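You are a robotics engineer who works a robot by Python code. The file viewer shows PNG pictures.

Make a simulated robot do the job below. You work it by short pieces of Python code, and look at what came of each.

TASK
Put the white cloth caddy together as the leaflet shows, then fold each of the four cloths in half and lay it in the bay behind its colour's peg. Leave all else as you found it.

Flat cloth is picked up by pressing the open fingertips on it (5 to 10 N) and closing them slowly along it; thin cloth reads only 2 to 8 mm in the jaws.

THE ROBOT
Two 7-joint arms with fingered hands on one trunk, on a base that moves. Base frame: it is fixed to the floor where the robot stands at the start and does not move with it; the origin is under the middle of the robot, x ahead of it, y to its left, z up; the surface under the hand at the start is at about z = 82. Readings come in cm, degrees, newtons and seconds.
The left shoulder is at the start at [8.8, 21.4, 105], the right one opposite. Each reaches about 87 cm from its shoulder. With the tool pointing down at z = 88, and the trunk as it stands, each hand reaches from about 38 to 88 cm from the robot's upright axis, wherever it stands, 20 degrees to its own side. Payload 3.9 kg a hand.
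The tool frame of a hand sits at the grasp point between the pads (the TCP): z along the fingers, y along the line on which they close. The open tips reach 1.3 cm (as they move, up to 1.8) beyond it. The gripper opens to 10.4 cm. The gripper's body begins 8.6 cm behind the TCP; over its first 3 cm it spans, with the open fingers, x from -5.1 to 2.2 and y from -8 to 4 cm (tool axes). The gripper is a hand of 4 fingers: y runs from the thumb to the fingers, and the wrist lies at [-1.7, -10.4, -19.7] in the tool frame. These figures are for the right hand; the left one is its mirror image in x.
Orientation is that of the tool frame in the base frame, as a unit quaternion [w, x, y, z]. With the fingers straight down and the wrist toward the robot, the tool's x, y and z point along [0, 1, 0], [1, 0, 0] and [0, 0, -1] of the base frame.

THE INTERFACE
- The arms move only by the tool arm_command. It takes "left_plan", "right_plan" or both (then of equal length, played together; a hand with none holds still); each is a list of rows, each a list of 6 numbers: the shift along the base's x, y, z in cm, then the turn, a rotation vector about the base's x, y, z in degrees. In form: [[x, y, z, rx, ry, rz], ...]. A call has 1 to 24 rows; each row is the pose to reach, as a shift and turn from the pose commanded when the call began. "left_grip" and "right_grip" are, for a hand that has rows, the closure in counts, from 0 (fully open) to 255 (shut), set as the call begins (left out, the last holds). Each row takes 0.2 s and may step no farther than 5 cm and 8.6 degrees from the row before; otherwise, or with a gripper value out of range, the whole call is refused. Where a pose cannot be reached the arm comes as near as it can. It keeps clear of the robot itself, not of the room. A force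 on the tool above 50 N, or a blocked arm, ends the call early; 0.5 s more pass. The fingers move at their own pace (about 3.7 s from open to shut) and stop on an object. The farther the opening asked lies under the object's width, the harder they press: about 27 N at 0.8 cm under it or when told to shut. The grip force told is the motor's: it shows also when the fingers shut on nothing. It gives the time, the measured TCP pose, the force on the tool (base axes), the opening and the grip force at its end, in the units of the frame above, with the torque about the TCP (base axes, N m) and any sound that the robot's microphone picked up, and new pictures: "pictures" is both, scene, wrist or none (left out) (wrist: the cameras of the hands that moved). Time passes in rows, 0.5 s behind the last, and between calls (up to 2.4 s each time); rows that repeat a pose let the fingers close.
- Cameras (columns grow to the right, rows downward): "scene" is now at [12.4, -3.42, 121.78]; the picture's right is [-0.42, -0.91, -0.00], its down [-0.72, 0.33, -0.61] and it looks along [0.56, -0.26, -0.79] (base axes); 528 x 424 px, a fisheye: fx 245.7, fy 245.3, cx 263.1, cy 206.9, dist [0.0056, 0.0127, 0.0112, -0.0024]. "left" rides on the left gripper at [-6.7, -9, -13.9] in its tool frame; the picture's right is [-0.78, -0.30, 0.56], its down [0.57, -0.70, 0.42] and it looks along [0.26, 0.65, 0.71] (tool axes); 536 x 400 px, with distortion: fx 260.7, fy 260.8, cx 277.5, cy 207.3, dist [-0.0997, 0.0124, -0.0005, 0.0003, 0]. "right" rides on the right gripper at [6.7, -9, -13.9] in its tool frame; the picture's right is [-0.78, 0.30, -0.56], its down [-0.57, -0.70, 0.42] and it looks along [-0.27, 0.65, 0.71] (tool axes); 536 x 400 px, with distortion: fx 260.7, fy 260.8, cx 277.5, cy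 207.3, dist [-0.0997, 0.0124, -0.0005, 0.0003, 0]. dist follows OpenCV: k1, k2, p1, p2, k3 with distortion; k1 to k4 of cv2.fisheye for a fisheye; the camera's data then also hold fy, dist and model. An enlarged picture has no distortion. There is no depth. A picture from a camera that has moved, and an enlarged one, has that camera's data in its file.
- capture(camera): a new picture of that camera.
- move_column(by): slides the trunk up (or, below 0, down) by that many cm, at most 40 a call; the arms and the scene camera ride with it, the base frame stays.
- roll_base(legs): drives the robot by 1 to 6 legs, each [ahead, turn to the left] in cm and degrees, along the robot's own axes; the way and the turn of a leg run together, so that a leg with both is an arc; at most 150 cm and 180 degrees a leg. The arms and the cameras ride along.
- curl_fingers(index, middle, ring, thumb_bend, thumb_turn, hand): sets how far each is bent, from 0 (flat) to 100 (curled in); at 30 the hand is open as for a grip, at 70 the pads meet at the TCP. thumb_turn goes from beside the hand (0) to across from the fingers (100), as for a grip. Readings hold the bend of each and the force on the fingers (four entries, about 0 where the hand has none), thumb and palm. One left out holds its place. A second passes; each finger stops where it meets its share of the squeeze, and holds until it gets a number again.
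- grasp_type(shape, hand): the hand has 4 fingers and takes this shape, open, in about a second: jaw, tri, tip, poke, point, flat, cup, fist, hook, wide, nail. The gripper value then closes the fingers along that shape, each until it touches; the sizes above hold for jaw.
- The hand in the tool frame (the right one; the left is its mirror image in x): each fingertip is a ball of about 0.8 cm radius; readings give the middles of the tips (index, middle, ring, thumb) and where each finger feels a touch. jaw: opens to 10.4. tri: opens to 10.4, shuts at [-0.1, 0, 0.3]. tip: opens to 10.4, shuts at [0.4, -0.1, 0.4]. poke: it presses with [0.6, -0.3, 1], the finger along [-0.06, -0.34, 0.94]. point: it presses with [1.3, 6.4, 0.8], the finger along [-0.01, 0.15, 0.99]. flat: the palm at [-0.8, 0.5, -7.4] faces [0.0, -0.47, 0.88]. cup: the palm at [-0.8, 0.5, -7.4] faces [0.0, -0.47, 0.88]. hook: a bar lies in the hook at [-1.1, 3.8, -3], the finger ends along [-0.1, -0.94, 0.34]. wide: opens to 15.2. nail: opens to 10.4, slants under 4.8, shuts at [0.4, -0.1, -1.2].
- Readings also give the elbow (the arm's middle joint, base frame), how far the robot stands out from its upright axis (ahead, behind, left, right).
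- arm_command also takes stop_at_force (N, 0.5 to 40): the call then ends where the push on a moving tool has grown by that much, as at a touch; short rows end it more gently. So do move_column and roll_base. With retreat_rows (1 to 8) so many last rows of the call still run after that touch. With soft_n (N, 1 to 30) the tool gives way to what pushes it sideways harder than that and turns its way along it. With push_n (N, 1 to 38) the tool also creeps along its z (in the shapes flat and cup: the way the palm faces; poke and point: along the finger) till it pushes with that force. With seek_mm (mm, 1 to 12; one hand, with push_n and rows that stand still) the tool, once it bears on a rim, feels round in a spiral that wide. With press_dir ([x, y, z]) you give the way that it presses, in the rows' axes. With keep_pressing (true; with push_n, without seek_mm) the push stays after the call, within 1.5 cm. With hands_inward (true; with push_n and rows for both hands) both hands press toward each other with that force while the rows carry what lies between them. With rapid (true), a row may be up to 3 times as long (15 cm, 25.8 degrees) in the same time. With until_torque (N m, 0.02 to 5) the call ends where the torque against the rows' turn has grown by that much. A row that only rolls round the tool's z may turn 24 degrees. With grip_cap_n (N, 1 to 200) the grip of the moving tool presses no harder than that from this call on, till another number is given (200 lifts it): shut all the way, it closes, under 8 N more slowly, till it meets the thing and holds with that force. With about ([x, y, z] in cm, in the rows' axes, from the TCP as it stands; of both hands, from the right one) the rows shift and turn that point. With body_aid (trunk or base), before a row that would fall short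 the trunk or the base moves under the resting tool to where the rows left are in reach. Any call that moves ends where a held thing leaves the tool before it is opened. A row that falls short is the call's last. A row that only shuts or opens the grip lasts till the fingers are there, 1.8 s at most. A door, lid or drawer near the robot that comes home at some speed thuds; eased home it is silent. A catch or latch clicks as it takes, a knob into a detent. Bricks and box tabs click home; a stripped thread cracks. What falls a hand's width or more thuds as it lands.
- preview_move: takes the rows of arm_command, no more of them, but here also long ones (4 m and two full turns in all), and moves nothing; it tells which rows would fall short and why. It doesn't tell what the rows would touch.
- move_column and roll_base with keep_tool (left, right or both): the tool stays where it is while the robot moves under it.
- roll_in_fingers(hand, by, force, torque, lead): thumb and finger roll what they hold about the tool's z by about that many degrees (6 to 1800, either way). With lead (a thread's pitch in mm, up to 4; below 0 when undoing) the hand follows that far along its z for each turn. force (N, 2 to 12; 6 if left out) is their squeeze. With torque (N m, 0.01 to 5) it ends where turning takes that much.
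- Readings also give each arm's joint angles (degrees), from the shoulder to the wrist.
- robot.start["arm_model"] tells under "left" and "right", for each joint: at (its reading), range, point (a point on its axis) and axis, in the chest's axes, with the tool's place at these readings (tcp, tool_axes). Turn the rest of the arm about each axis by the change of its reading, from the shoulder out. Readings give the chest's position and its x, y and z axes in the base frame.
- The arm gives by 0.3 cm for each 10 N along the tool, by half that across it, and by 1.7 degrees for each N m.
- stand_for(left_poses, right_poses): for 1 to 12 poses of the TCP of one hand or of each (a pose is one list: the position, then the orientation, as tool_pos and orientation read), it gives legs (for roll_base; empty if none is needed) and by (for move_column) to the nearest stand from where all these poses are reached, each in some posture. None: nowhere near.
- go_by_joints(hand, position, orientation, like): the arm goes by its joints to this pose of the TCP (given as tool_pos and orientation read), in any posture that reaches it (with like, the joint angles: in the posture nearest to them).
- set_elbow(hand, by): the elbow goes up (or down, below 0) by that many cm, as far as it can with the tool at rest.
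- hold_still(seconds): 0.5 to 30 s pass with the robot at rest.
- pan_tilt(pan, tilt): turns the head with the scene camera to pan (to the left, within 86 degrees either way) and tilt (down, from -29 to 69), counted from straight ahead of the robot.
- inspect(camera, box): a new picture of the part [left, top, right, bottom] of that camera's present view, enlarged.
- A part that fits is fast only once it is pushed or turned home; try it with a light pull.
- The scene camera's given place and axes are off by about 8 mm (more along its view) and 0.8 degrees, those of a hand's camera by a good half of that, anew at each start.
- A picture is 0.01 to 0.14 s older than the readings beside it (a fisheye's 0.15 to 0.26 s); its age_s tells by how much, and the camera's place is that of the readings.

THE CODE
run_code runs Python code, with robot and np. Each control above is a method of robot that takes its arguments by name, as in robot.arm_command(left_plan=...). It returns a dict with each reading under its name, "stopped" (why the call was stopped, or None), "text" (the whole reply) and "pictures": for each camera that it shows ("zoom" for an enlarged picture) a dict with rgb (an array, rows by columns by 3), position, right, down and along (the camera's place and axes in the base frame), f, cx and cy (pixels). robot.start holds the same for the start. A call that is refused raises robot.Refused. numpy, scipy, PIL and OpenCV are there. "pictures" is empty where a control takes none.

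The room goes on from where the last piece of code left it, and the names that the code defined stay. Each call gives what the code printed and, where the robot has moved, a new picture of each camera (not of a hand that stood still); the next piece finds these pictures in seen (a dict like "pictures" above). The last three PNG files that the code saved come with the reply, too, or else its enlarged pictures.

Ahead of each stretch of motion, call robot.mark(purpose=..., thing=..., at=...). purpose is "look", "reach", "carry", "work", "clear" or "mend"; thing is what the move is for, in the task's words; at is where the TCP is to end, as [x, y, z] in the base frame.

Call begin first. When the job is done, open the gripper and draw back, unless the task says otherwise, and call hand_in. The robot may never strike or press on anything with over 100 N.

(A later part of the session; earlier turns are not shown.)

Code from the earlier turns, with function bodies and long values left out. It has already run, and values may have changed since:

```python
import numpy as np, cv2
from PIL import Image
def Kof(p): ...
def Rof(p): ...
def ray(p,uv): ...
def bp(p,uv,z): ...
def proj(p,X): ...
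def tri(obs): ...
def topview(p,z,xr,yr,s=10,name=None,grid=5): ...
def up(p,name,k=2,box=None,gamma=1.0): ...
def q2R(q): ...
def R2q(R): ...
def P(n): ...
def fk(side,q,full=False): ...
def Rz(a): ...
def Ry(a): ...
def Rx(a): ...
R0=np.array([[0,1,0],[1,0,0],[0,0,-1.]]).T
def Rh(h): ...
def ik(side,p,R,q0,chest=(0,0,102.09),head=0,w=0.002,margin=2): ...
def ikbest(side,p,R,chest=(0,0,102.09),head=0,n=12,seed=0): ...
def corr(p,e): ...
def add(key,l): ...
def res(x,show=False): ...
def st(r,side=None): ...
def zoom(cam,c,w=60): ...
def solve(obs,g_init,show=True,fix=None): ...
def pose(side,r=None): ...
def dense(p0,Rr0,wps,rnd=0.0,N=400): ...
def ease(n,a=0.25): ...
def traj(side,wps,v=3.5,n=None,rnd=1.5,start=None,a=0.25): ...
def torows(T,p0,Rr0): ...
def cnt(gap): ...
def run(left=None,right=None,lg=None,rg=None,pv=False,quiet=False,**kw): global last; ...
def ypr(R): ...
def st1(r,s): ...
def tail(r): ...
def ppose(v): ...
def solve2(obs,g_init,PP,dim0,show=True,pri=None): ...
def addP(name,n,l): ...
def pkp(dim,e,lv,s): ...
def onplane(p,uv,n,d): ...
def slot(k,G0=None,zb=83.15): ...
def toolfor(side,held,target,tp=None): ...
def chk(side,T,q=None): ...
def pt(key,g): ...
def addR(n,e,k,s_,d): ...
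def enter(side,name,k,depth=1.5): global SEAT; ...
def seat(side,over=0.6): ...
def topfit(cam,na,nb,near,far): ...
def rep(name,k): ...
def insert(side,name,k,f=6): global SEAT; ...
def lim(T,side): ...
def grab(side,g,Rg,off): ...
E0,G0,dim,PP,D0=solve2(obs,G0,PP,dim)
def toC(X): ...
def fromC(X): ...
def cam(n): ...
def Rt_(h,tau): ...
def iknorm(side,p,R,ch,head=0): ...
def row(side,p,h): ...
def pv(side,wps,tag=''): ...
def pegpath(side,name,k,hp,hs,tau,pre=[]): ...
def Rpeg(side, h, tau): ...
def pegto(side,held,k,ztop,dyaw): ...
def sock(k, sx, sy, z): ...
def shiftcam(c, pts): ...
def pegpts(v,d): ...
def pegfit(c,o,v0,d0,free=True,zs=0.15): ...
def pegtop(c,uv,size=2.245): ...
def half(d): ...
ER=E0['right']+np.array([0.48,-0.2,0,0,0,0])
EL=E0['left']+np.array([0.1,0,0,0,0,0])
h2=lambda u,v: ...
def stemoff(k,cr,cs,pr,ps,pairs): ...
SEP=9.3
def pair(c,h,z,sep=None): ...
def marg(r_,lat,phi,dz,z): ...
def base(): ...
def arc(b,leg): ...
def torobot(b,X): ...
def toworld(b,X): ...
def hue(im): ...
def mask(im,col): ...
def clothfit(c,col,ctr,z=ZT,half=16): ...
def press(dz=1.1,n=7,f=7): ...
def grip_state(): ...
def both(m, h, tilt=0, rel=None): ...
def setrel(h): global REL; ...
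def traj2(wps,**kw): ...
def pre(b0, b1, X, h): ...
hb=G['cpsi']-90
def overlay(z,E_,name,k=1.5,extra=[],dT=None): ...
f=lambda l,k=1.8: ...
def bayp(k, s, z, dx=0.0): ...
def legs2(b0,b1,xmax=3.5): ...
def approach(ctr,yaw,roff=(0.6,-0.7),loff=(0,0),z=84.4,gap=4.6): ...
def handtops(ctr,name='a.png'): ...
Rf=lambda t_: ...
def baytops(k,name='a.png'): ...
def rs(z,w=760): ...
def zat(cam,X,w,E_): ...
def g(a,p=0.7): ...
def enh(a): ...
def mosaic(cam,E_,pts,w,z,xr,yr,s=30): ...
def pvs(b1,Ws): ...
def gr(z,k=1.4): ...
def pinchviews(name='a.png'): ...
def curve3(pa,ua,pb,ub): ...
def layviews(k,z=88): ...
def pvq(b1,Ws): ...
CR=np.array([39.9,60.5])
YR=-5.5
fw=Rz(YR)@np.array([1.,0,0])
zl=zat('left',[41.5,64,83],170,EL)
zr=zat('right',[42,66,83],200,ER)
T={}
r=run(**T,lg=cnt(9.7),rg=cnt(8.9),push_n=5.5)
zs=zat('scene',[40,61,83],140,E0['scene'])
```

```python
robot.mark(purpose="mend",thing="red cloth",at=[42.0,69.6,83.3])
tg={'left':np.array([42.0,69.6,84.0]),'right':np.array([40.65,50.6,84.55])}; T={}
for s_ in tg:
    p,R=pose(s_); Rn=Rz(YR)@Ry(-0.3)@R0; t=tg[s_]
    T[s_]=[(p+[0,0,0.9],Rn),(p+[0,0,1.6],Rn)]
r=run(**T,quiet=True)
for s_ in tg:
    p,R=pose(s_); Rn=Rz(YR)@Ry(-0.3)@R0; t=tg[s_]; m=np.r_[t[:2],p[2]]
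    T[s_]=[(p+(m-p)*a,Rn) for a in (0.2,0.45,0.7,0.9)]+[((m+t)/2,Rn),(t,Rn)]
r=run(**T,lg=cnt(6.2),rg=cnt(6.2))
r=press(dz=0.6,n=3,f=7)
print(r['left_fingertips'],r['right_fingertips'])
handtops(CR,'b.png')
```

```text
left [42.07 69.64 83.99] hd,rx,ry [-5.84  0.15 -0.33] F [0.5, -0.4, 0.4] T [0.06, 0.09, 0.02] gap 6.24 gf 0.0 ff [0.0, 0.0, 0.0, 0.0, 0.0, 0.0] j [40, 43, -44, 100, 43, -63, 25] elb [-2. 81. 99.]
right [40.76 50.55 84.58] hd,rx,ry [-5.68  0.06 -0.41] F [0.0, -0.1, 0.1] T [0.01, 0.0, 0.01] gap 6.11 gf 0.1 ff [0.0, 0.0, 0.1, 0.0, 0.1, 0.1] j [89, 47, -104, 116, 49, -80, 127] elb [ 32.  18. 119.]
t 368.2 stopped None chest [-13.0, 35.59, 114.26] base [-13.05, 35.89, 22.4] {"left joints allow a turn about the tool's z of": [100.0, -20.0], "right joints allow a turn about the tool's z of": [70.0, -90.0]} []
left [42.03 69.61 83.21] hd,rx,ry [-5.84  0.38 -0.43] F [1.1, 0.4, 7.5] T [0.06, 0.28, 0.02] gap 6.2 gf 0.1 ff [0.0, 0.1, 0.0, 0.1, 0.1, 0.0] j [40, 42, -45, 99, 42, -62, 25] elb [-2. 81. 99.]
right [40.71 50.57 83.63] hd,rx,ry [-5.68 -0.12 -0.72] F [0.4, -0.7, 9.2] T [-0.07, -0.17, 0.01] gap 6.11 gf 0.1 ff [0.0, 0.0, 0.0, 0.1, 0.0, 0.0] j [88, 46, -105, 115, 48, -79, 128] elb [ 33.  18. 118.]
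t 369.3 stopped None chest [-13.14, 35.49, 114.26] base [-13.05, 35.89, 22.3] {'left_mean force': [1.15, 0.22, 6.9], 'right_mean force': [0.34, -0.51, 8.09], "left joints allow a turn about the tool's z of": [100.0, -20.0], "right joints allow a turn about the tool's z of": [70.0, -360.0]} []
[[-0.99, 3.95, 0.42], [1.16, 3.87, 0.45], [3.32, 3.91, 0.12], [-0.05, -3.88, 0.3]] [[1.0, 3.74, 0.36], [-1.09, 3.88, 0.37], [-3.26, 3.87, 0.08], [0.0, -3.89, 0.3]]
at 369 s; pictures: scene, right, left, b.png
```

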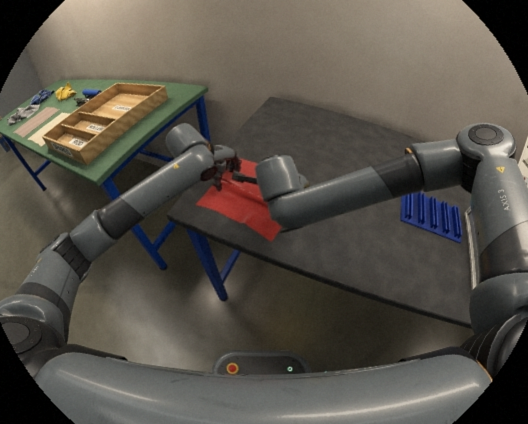

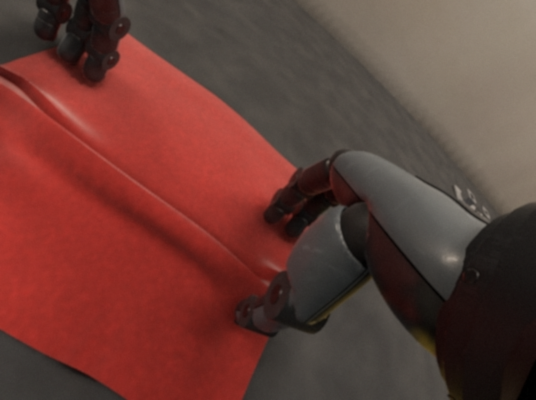

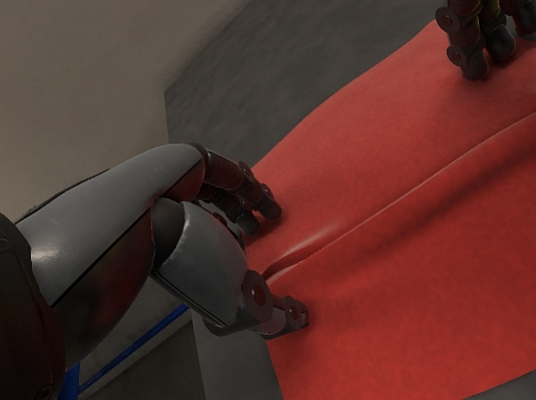

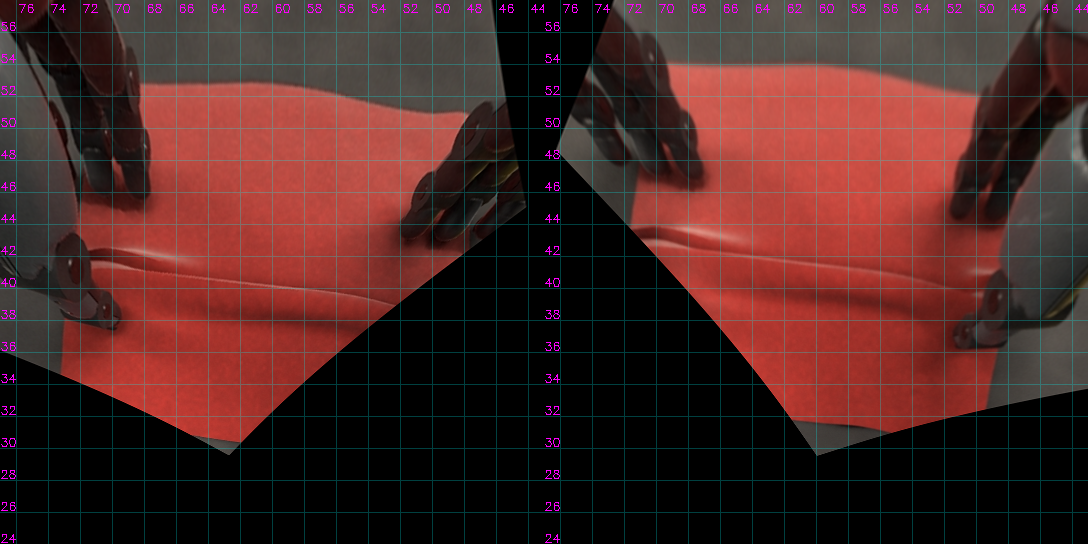

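```python
robot.mark(purpose="work",thing="red cloth",at=[42.0,69.6,83.3])
T={}
for s_,tl_ in (('left',-0.7),('right',0.2)):
    p,R=pose(s_); T[s_]=[(p,Rz(YR)@Ry(-tl_)@Rz(-YR)@R)]*7
r=run(**T,lg=cnt(1.7),rg=cnt(1.7),push_n=7)
print(r['left_fingertips'],r['right_fingertips'])
pinchviews(); handtops(CR,'b.png')
zs=zat('scene',[41,61,83],130,E0['scene']); Image.fromarray(cv2.resize(g(zs['rgb']),None,fx=1.6,fy=1.6,interpolation=cv2.INTER_CUBIC)).save('c.png')
```

```text
left [42.16 69.55 83.14] hd,rx,ry [-5.84  0.06 -0.41] F [3.3, -0.2, 7.2] T [-0.03, -0.09, 0.05] gap 1.06 gf 4.9 ff [0.0, 0.0, 0.0, 0.0, 0.0, 0.1] j [40, 42, -45, 99, 42, -62, 25] elb [-2. 81. 99.]
right [40.74 50.54 83.58] hd,rx,ry [-5.84  0.13 -0.66] F [2.6, -0.3, 7.6] T [-0.01, -0.1, 0.01] gap 1.16 gf 5.2 ff [0.0, 0.1, 0.0, 0.0, 0.1, 0.1] j [88, 46, -105, 115, 48, -79, 128] elb [ 33.  18. 118.]
t 371.2 stopped None chest [-13.08, 35.48, 114.29] base [-13.05, 35.89, 22.3] {'left_mean force': [1.63, -0.41, 6.03], 'right_mean force': [1.43, 0.36, 6.22], "left joints allow a turn about the tool's z of": [100.0, -20.0], "right joints allow a turn about the tool's z of": [70.0, -360.0]} []
[[-0.76, 0.9, 0.33], [1.06, 0.98, 0.21], [2.96, 0.71, 0.1], [-0.12, -0.69, -0.08]] [[0.74, 1.23, 0.38], [-1.13, 0.92, 0.36], [-3.05, 0.91, 0.07], [0.15, -0.26, -0.21]]
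at 372 s; pictures: scene, right, left, a.png, b.png, c.png
```

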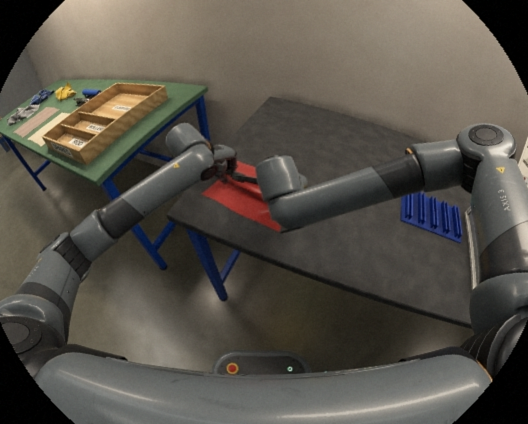

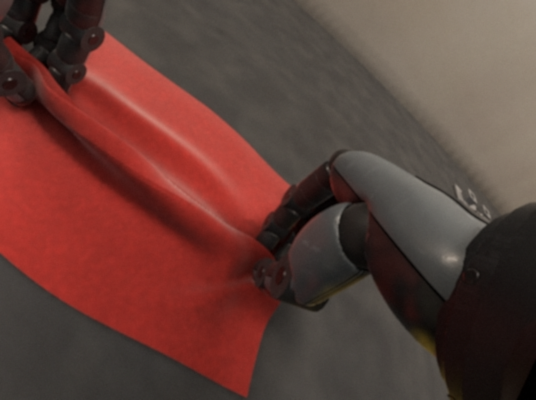

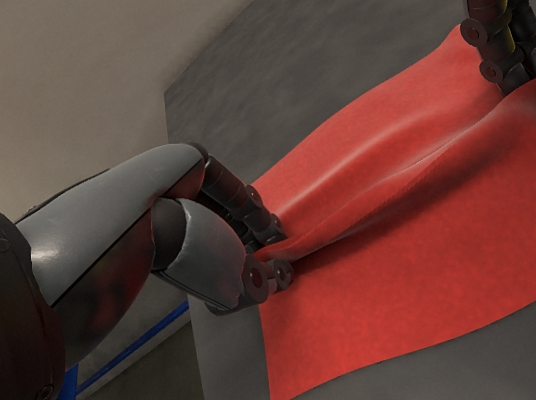

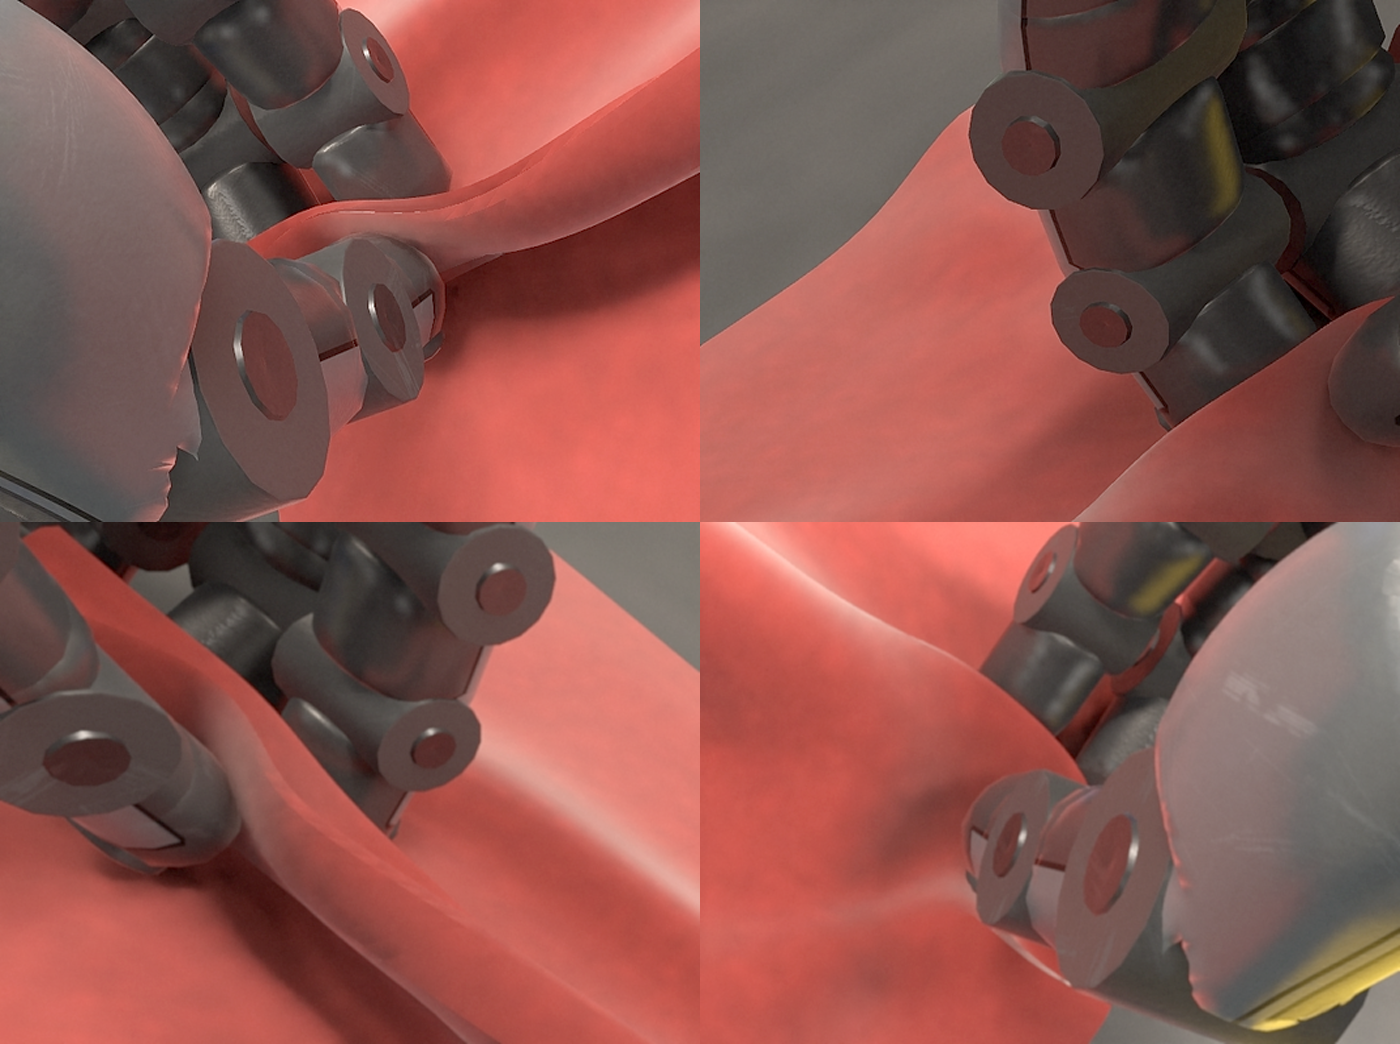

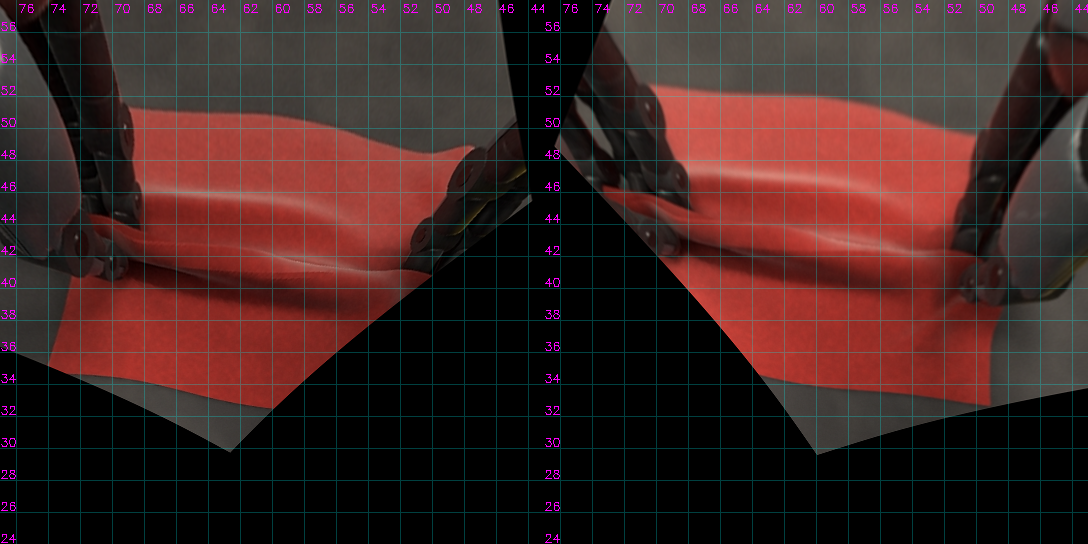

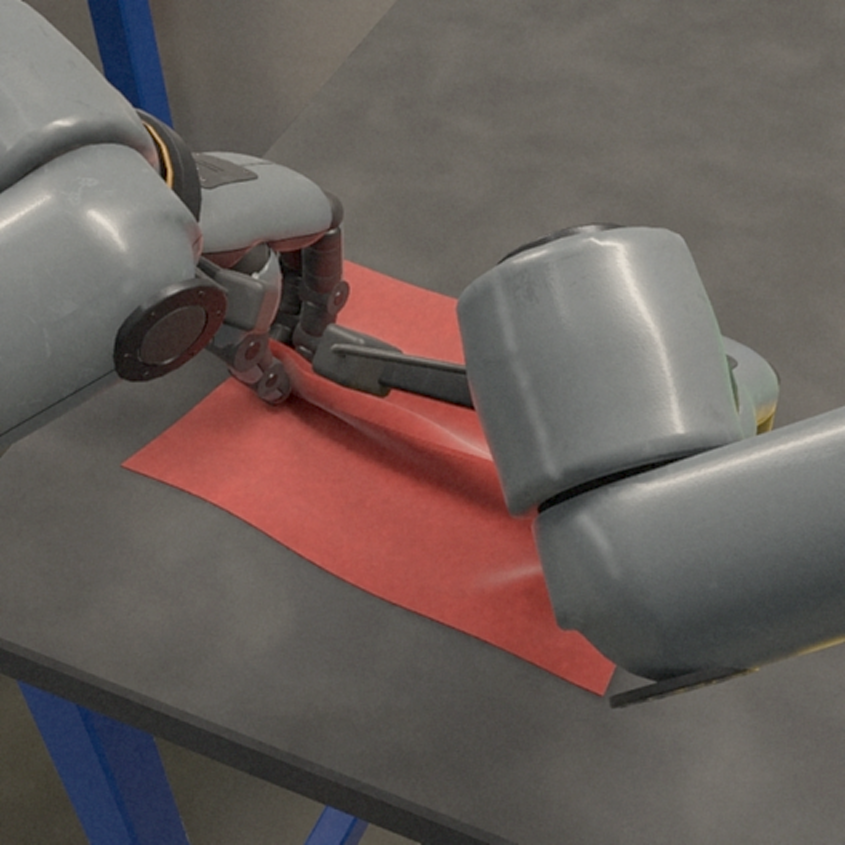

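```python
r=run(left=[pose('left')]*3,right=[pose('right')]*3,lg=255,rg=255,push_n=4,grip_cap_n=15)
print(r['left_fingertips'],r['right_fingertips'])
robot.mark(purpose="work",thing="red cloth",at=[42.1,69.5,87.7])
T={}
for s_,dy in (('left',-0.1),('right',0.1)):
    p,R=pose(s_); T[s_]=[(p+[0,dy,d],R) for d in (0.4,1.2,2.2,3.2,4.0,4.5)]
r=run(**T)
print(r['left_fingertips'],r['right_fingertips'])
pinchviews()
zs=zat('scene',[41,61,85],130,E0['scene']); Image.fromarray(cv2.resize(g(zs['rgb']),None,fx=1.6,fy=1.6,interpolation=cv2.INTER_CUBIC)).save('c.png')
```

```text
left [42.16 69.53 83.28] hd,rx,ry [-5.91 -0.01 -0.16] F [1.7, -1.2, 4.4] T [-0.05, 0.01, 0.0] gap 0.07 gf 14.9 ff [0.1, 0.0, 0.1, 0.0, 0.0, 0.0] j [40, 42, -45, 99, 43, -62, 25] elb [-2. 81. 99.]
right [40.69 50.53 83.62] hd,rx,ry [-5.68  0.05 -0.57] F [1.6, 0.2, 4.7] T [0.03, -0.06, 0.01] gap 0.49 gf 15.4 ff [0.0, 0.1, 0.1, 0.1, 0.0, 0.0] j [88, 46, -105, 116, 48, -79, 128] elb [ 33.  18. 118.]
t 373.1 stopped None chest [-13.03, 35.51, 114.28] base [-13.05, 35.89, 22.4] {'left_mean force': [2.29, -1.05, 5.16], 'right_mean force': [1.81, 0.3, 4.47], "left joints allow a turn about the tool's z of": [100.0, -20.0], "right joints allow a turn about the tool's z of": [70.0, -360.0]} []
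[[-0.69, 0.59, 0.38], [1.13, 0.54, 0.26], [2.84, 0.13, 0.1], [-0.08, -0.85, 0.24]] [[0.79, 0.98, 0.28], [-1.11, 0.69, 0.29], [-2.96, 0.35, 0.02], [0.11, -0.36, 0.12]]
left [42.1  69.47 87.44] hd,rx,ry [-5.84  0.09  0.24] F [0.1, -0.4, -0.1] T [0.04, 0.01, 0.02] gap 0.0 gf 14.6 ff [0.0, 0.0, 0.1, 0.0, 0.0, 0.0] j [42, 44, -42, 102, 46, -67, 26] elb [ -1.  81. 100.]
right [40.65 50.64 87.98] hd,rx,ry [-5.68  0.07 -0.25] F [0.0, 0.0, 0.0] T [0.0, -0.01, 0.01] gap 0.26 gf 14.6 ff [0.0, 0.1, 0.0, 0.1, 0.1, 0.0] j [91, 50, -101, 119, 53, -82, 124] elb [ 32.  17. 120.]
t 374.7 stopped None chest [-12.99, 35.56, 114.25] base [-13.05, 35.89, 22.4] {"left joints allow a turn about the tool's z of": [100.0, -20.0], "right joints allow a turn about the tool's z of": [60.0, -80.0]} []
[[-0.62, 0.6, 0.5], [1.13, 0.54, 0.26], [2.84, 0.13, 0.1], [0.04, -0.85, 0.23]] [[0.77, 0.96, 0.42], [-1.22, 0.57, 0.42], [-2.99, 0.27, 0.01], [0.06, -0.57, 0.04]]
at 375 s; pictures: scene, right, left, a.png, c.png
```

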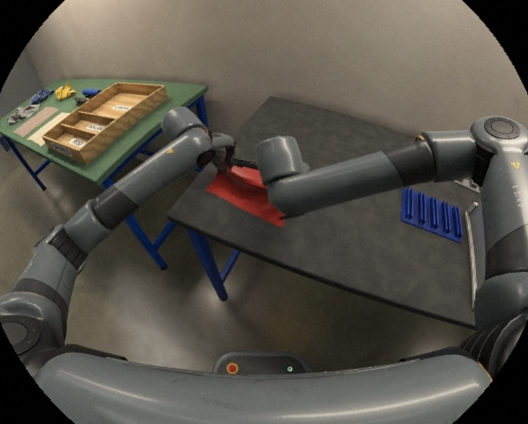

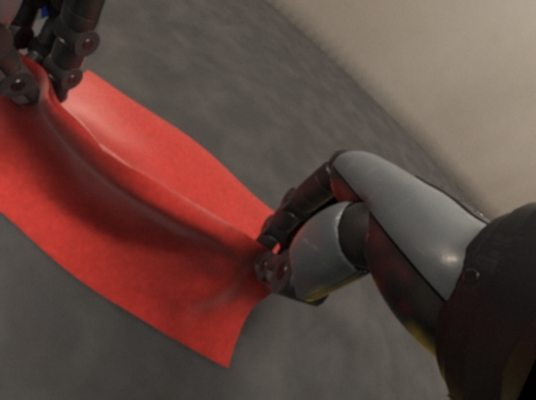

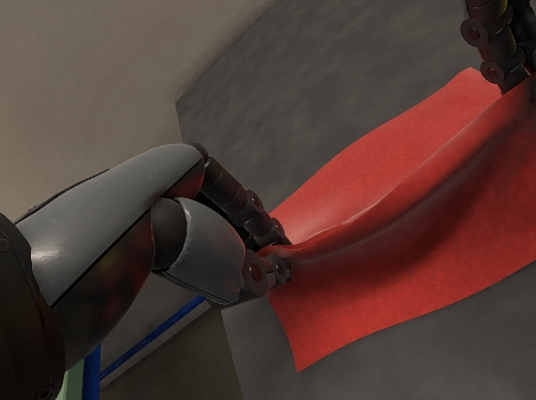

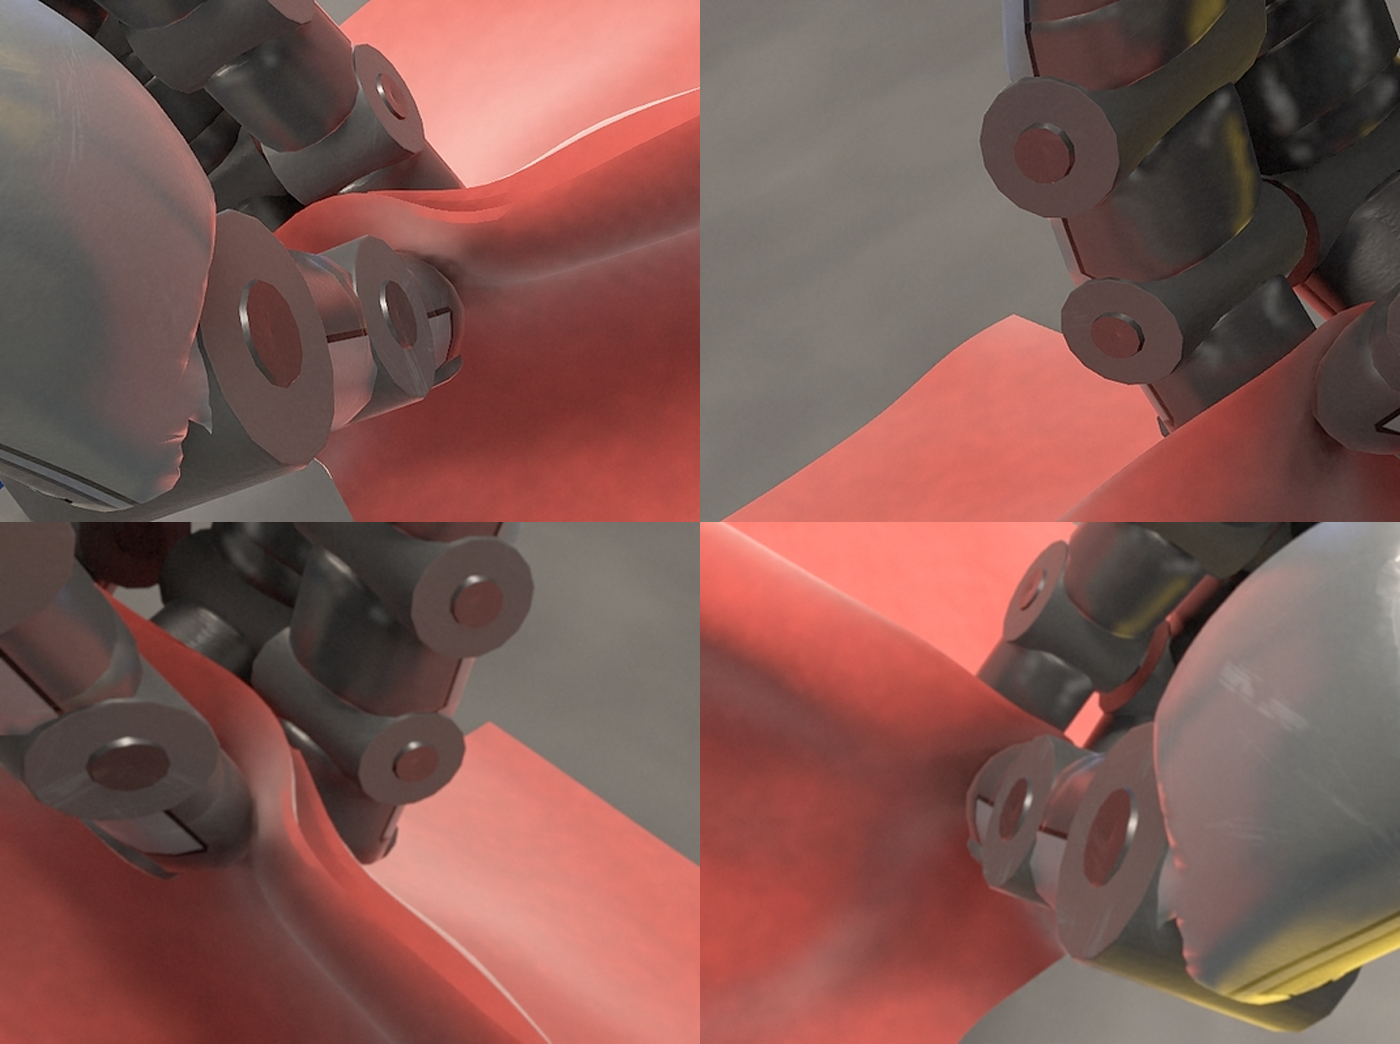

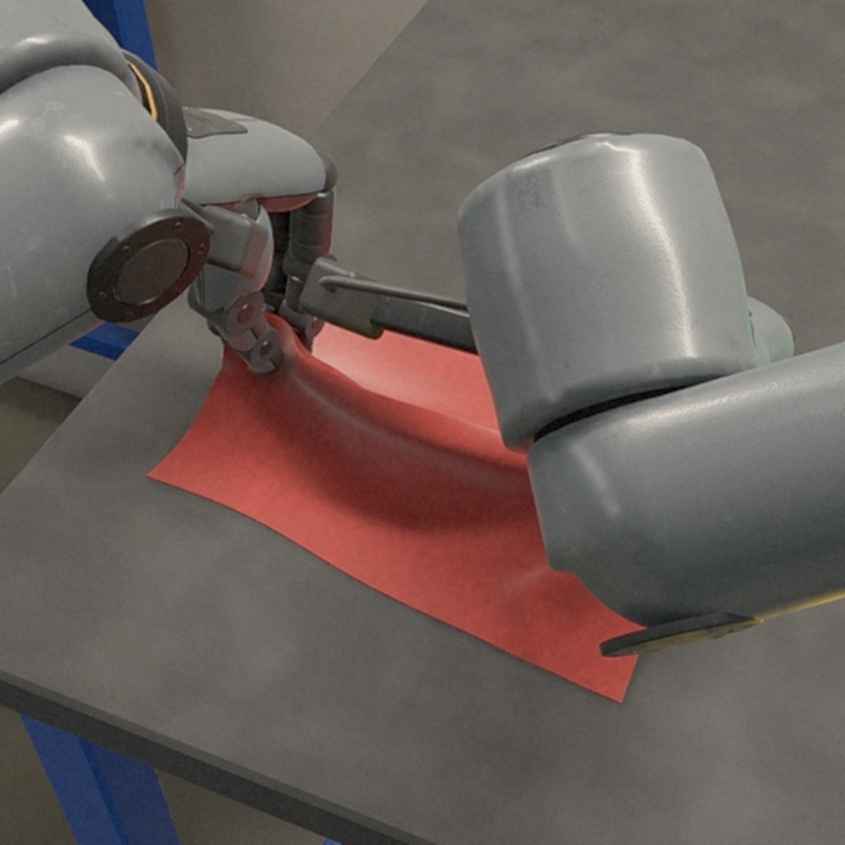

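```python
b0=base(); b1=np.array([0.,-20.5,-53.])
LG=legs2(b0,b1); setrel(YR); DX=-0.3
W_=[pre(b0,b1,bayp(3,s,z,DX),hb)+(t,) for s,z,t in [(3.5,106.4,0),(1,97,0),(7,91.5,6),(12,86.0,18),(8,101,0)]]
B=[both(*w) for w in W_]
r=run(left=[b[0] for b in B],right=[b[1] for b in B],pv=True); print(W_[0])
b=b0.copy()
for leg in LG:
    for t in (0.25,0.5,0.75,1):
        bb=arc(b,[leg[0]*t,leg[1]*t])
        print(bb.round(1),[toworld(bb,torobot(b0,np.array(X,float)))[:2].round(0).tolist() for X in (B[0][0][0],B[0][1][0])])
    b=arc(b,leg)
```

```text
(np.float64(111.65538467126714), [[0.7, -124.0], [59.2, 48.6]], array([ -12.63,   35.54, -101.6 ]))
[-0.18  9.44 -0.27] [ 0.18 -9.44  0.27]
every row is in reach
left fingertips at the last pose, as now bent (base frame): [[46.6, 75.4, 100.2], [47.0, 77.1, 100.4], [47.1, 79.0, 100.6], [45.4, 76.4, 100.5]]
right fingertips at the last pose, as now bent (base frame): [[42.6, 58.4, 100.8], [41.8, 56.7, 100.8], [41.0, 54.9, 101.2], [41.1, 58.1, 101.1]]
(array([ 39.58,  68.21, 106.4 ]), np.float64(-15.85783904690954), 0)
[-12.9  35.9  -8.6] [[56.0, 43.0], [42.0, 30.0]]
[-12.7  35.8 -39.6] [[50.0, 7.0], [31.0, 2.0]]
[-12.6  35.7 -70.6] [[26.0, -21.0], [8.0, -16.0]]
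[ -12.6   35.5 -101.6] [[-9.0, -33.0], [-21.0, -19.0]]
[-14.   20.8 -89.4] [[4.0, -46.0], [-11.0, -34.0]]
[-12.3   6.1 -77.3] [[19.0, -55.0], [2.0, -47.0]]
[ -7.6  -7.8 -65.1] [[36.0, -61.0], [18.0, -57.0]]
[  0.  -20.5 -53. ] [[54.0, -63.0], [35.0, -63.0]]
at 375 s; pictures: scene
```

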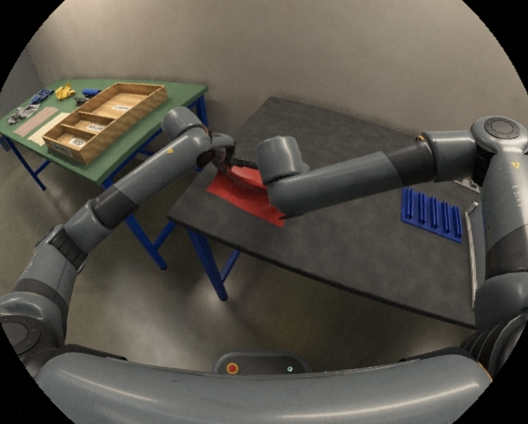

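```python
m0=setrel(YR)
REL=[(np.array([-0.2,9.3,-0.27]),R0),(np.array([0.2,-9.3,0.27]),R0)]
robot.mark(purpose="carry",thing="red cloth",at=[float(v) for v in bayp(3,3.5,106.4,DX+SEP)])
TL,TR=traj2([(m0+[0,0,8.5],YR,0),W_[0]],n=14,rnd=3)
r=run(left=TL,right=TR)
X=np.array(W_[0][0])-[0,0,6]
zs=zat('scene',X,150,E0['scene']); zr=zat('right',X+[0,-3,-2],280,ER); zl=zat('left',X+[0,4,-2],300,EL)
Image.fromarray(gr(zs,1.8)).save('a.png'); Image.fromarray(np.hstack([gr(zl,1.5),gr(zr,1.5)])).save('b.png')
```

```text
[-0.18  9.44 -0.27] [ 0.18 -9.44  0.27]
left [ 41.87  77.29 106.13] hd,rx,ry [-15.94   0.     0.  ] F [0.2, -0.6, 0.0] T [0.08, 0.03, 0.02] gap 0.0 gf 15.1 ff [0.0, 0.0, 0.0, 0.0, 0.1, 0.1] j [59, 51, -27, 93, 72, -83, 4] elb [  1.  84. 109.]
right [ 37.26  59.25 106.59] hd,rx,ry [-15.69  -0.32   0.04] F [0.1, -0.2, -0.1] T [0.02, 0.01, 0.02] gap 0.26 gf 14.8 ff [0.0, 0.0, 0.0, 0.0, 0.1, 0.0] j [110, 37, -85, 103, 81, -101, 123] elb [ 29.  25. 128.]
t 378.0 stopped None chest [-12.99, 35.57, 114.16] base [-13.05, 35.89, 22.4] {"left joints allow a turn about the tool's z of": [70.0, -10.0], "right joints allow a turn about the tool's z of": [50.0, -200.0]} []
at 378 s; pictures: scene, right, left, a.png, b.png
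```

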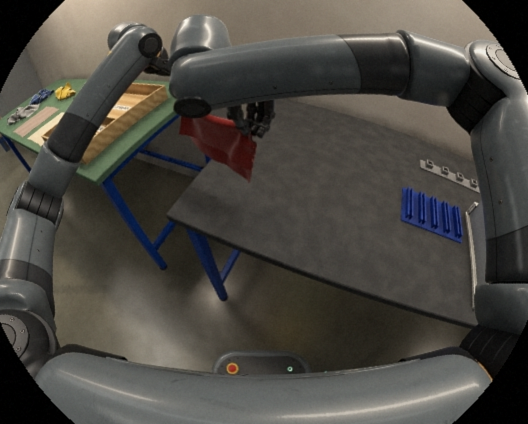

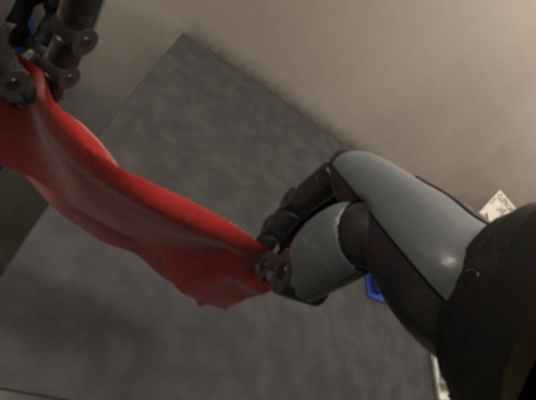

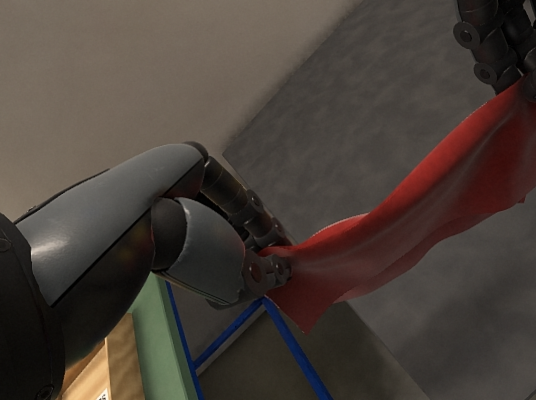

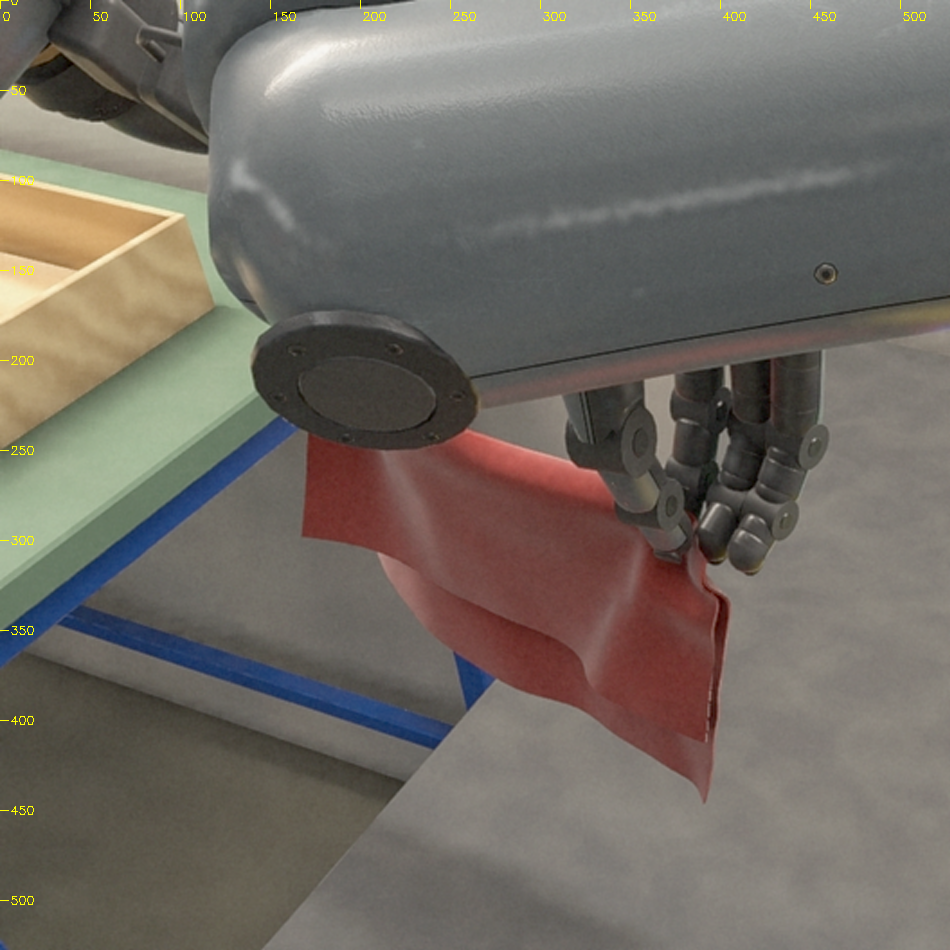

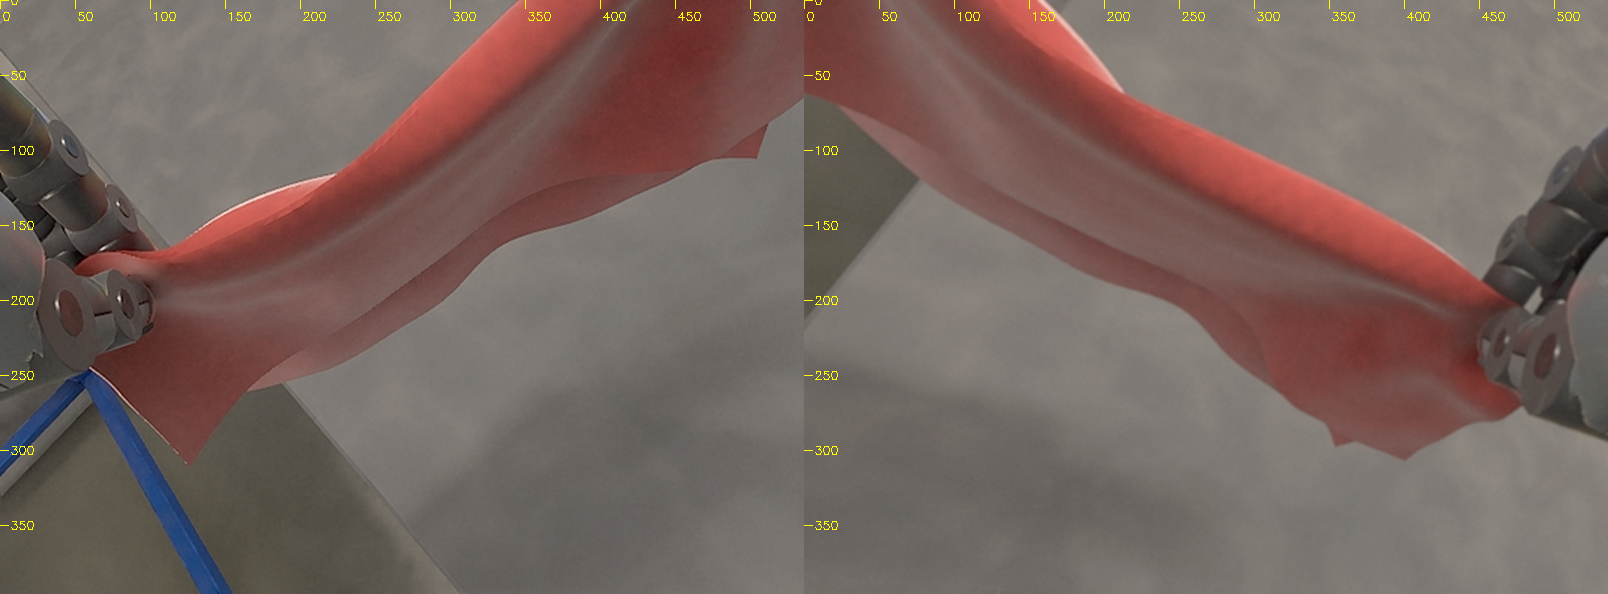

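```python
def rel_(X,s_):
    p,R=pose(s_); return (R.T@(X-p)).round(1)
for n_,us,pic,uh,s_ in (('R far',(705,802),zr,(1336-804,447),'right'),('R near',(705,742),zr,(1405-804,460),'right'),('L near',(303,536),zl,(187,464),'left'),('R far by left',(705,802),zl,(757,158),'left')):
    X,e=tri([(zs,(us[0]/1.8,us[1]/1.8)),(pic,(uh[0]/1.5,uh[1]/1.5))]); print(n_,X.round(1),e,rel_(X,'right' if n_[0]=='R' else 'left'))
farS=np.array([(705,802),(690,777),(640,750),(580,707),(520,688),(460,655),(420,620),(390,580),(380,553)])/1.8
farL=np.array([(250,391),(320,369),(390,325),(450,290),(495,247),(560,225),(620,203),(690,170)])/1.5
nearS=np.array([(705,742),(660,726),(600,690),(575,654),(520,626),(440,590),(380,551),(303,536)])/1.8
nearL=np.array([(250,390),(330,335),(400,285),(470,225),(540,185),(620,175)])/1.5
print('far'); curve3(zl,farL,zs,farS); print('near'); curve3(zl,nearL,zs,nearS)
```

```text
R far [36.6 58.7 91.4] [0.04, 0.04] [-0.6 -0.5 15.2]
R near [35.3 57.8 96.7] [0.19, 0.19] [-1.9 -1.5  9.9]
L near [40.1 81.6 97.3] [0.11, 0.11] [ 3.7 -2.9  8.8]
R far by left [35.7 58.9 91.5] [0.74, 0.74] [-0.7 -1.4 15.1]
far
   [41.4 78.5 94.7] 0.29
   [39.4 75.7 96. ] 0.0
   [39.7 72.7 92.7] 0.01
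   [39.  70.1 92.8] 0.0
   [38.9 67.6 92.8] 0.03
   [37.4 66.  94.3] 0.03
   [36.4 64.5 95.1] 0.01
   [35.7 62.4 95. ] 0.01
near
   [40.  77.9 97.7] 0.01
   [39.4 74.5 97.6] 0.02
   [39.1 71.4 97. ] 0.02
   [39.  68.2 96.4] 0.01
   [38.8 65.1 94.5] 0.0
   [36.2 65.  98.7] 0.02
at 378 s; pictures: none, as the robot has not moved
```

```python
w=(W_[0][0]+np.array([0,0,2.6]),W_[0][1],0)
TL,TR=traj2([w],n=3); r=run(left=TL,right=TR,pv=True)
if 'every row is in reach' in r['text']:
    r=run(left=TL,right=TR)
    last=robot.roll_base(legs=LG); print(last['stopped'],base(),last['left_tool_pos'],last['right_tool_pos'],last['left_contact_force'],last['right_contact_force'])
    c=corr(robot.capture(camera='scene')['pictures']['scene'],E0['scene']); q=proj(c,np.array([bayp(3,5,93)]))[0]
    overlay(zoom('scene',q,200),E0['scene'],'a.png',1.8)
    X=bayp(3,3.5,100); zs=zat('scene',X,140,E0['scene']); zr=zat('right',X+[-3,0,0],280,ER); zl=zat('left',X+[4,0,0],300,EL)
    Image.fromarray(gr(zs,1.8)).save('c.png'); Image.fromarray(np.hstack([gr(zl,1.5),gr(zr,1.5)])).save('b.png')
```

```text
every row is in reach
left fingertips at the last pose, as now bent (base frame): [[42.3, 76.4, 108.2], [42.7, 78.1, 108.4], [42.8, 80.0, 108.6], [41.0, 77.5, 108.5]]
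right fingertips at the last pose, as now bent (base frame): [[38.3, 59.6, 109.0], [37.4, 58.0, 108.9], [36.7, 56.3, 109.3], [36.8, 59.5, 109.2]]
left [ 41.95  77.24 108.71] hd,rx,ry [-15.94   0.     0.  ] F [0.2, -0.3, 0.4] T [0.05, 0.05, 0.01] gap 0.0 gf 14.4 ff [0.0, 0.0, 0.0, 0.0, 0.1, 0.0] j [62, 50, -27, 92, 73, -85, 4] elb [  2.  84. 111.]
right [ 37.2   59.1  109.35] hd,rx,ry [-16.1   -0.32   0.05] F [0.0, -0.1, -0.1] T [0.02, -0.01, 0.0] gap 0.26 gf 14.6 ff [0.1, 0.0, 0.1, 0.1, 0.0, 0.0] j [111, 38, -83, 102, 83, -103, 121] elb [ 29.  25. 129.]
t 382.2 stopped None chest [-12.99, 35.57, 114.16] base [-13.05, 35.89, 22.4] {"left joints allow a turn about the tool's z of": [70.0, -10.0], "right joints allow a turn about the tool's z of": [50.0, -200.0]} []
None [  1.25 -20.27 -51.6 ] [56.18, -61.31, 108.75] [37.6, -61.88, 109.27] [0.3, -0.2, 0.1] [-0.1, 0.0, 0.1]
at 392 s; pictures: scene, right, left, a.png, c.png, b.png
```

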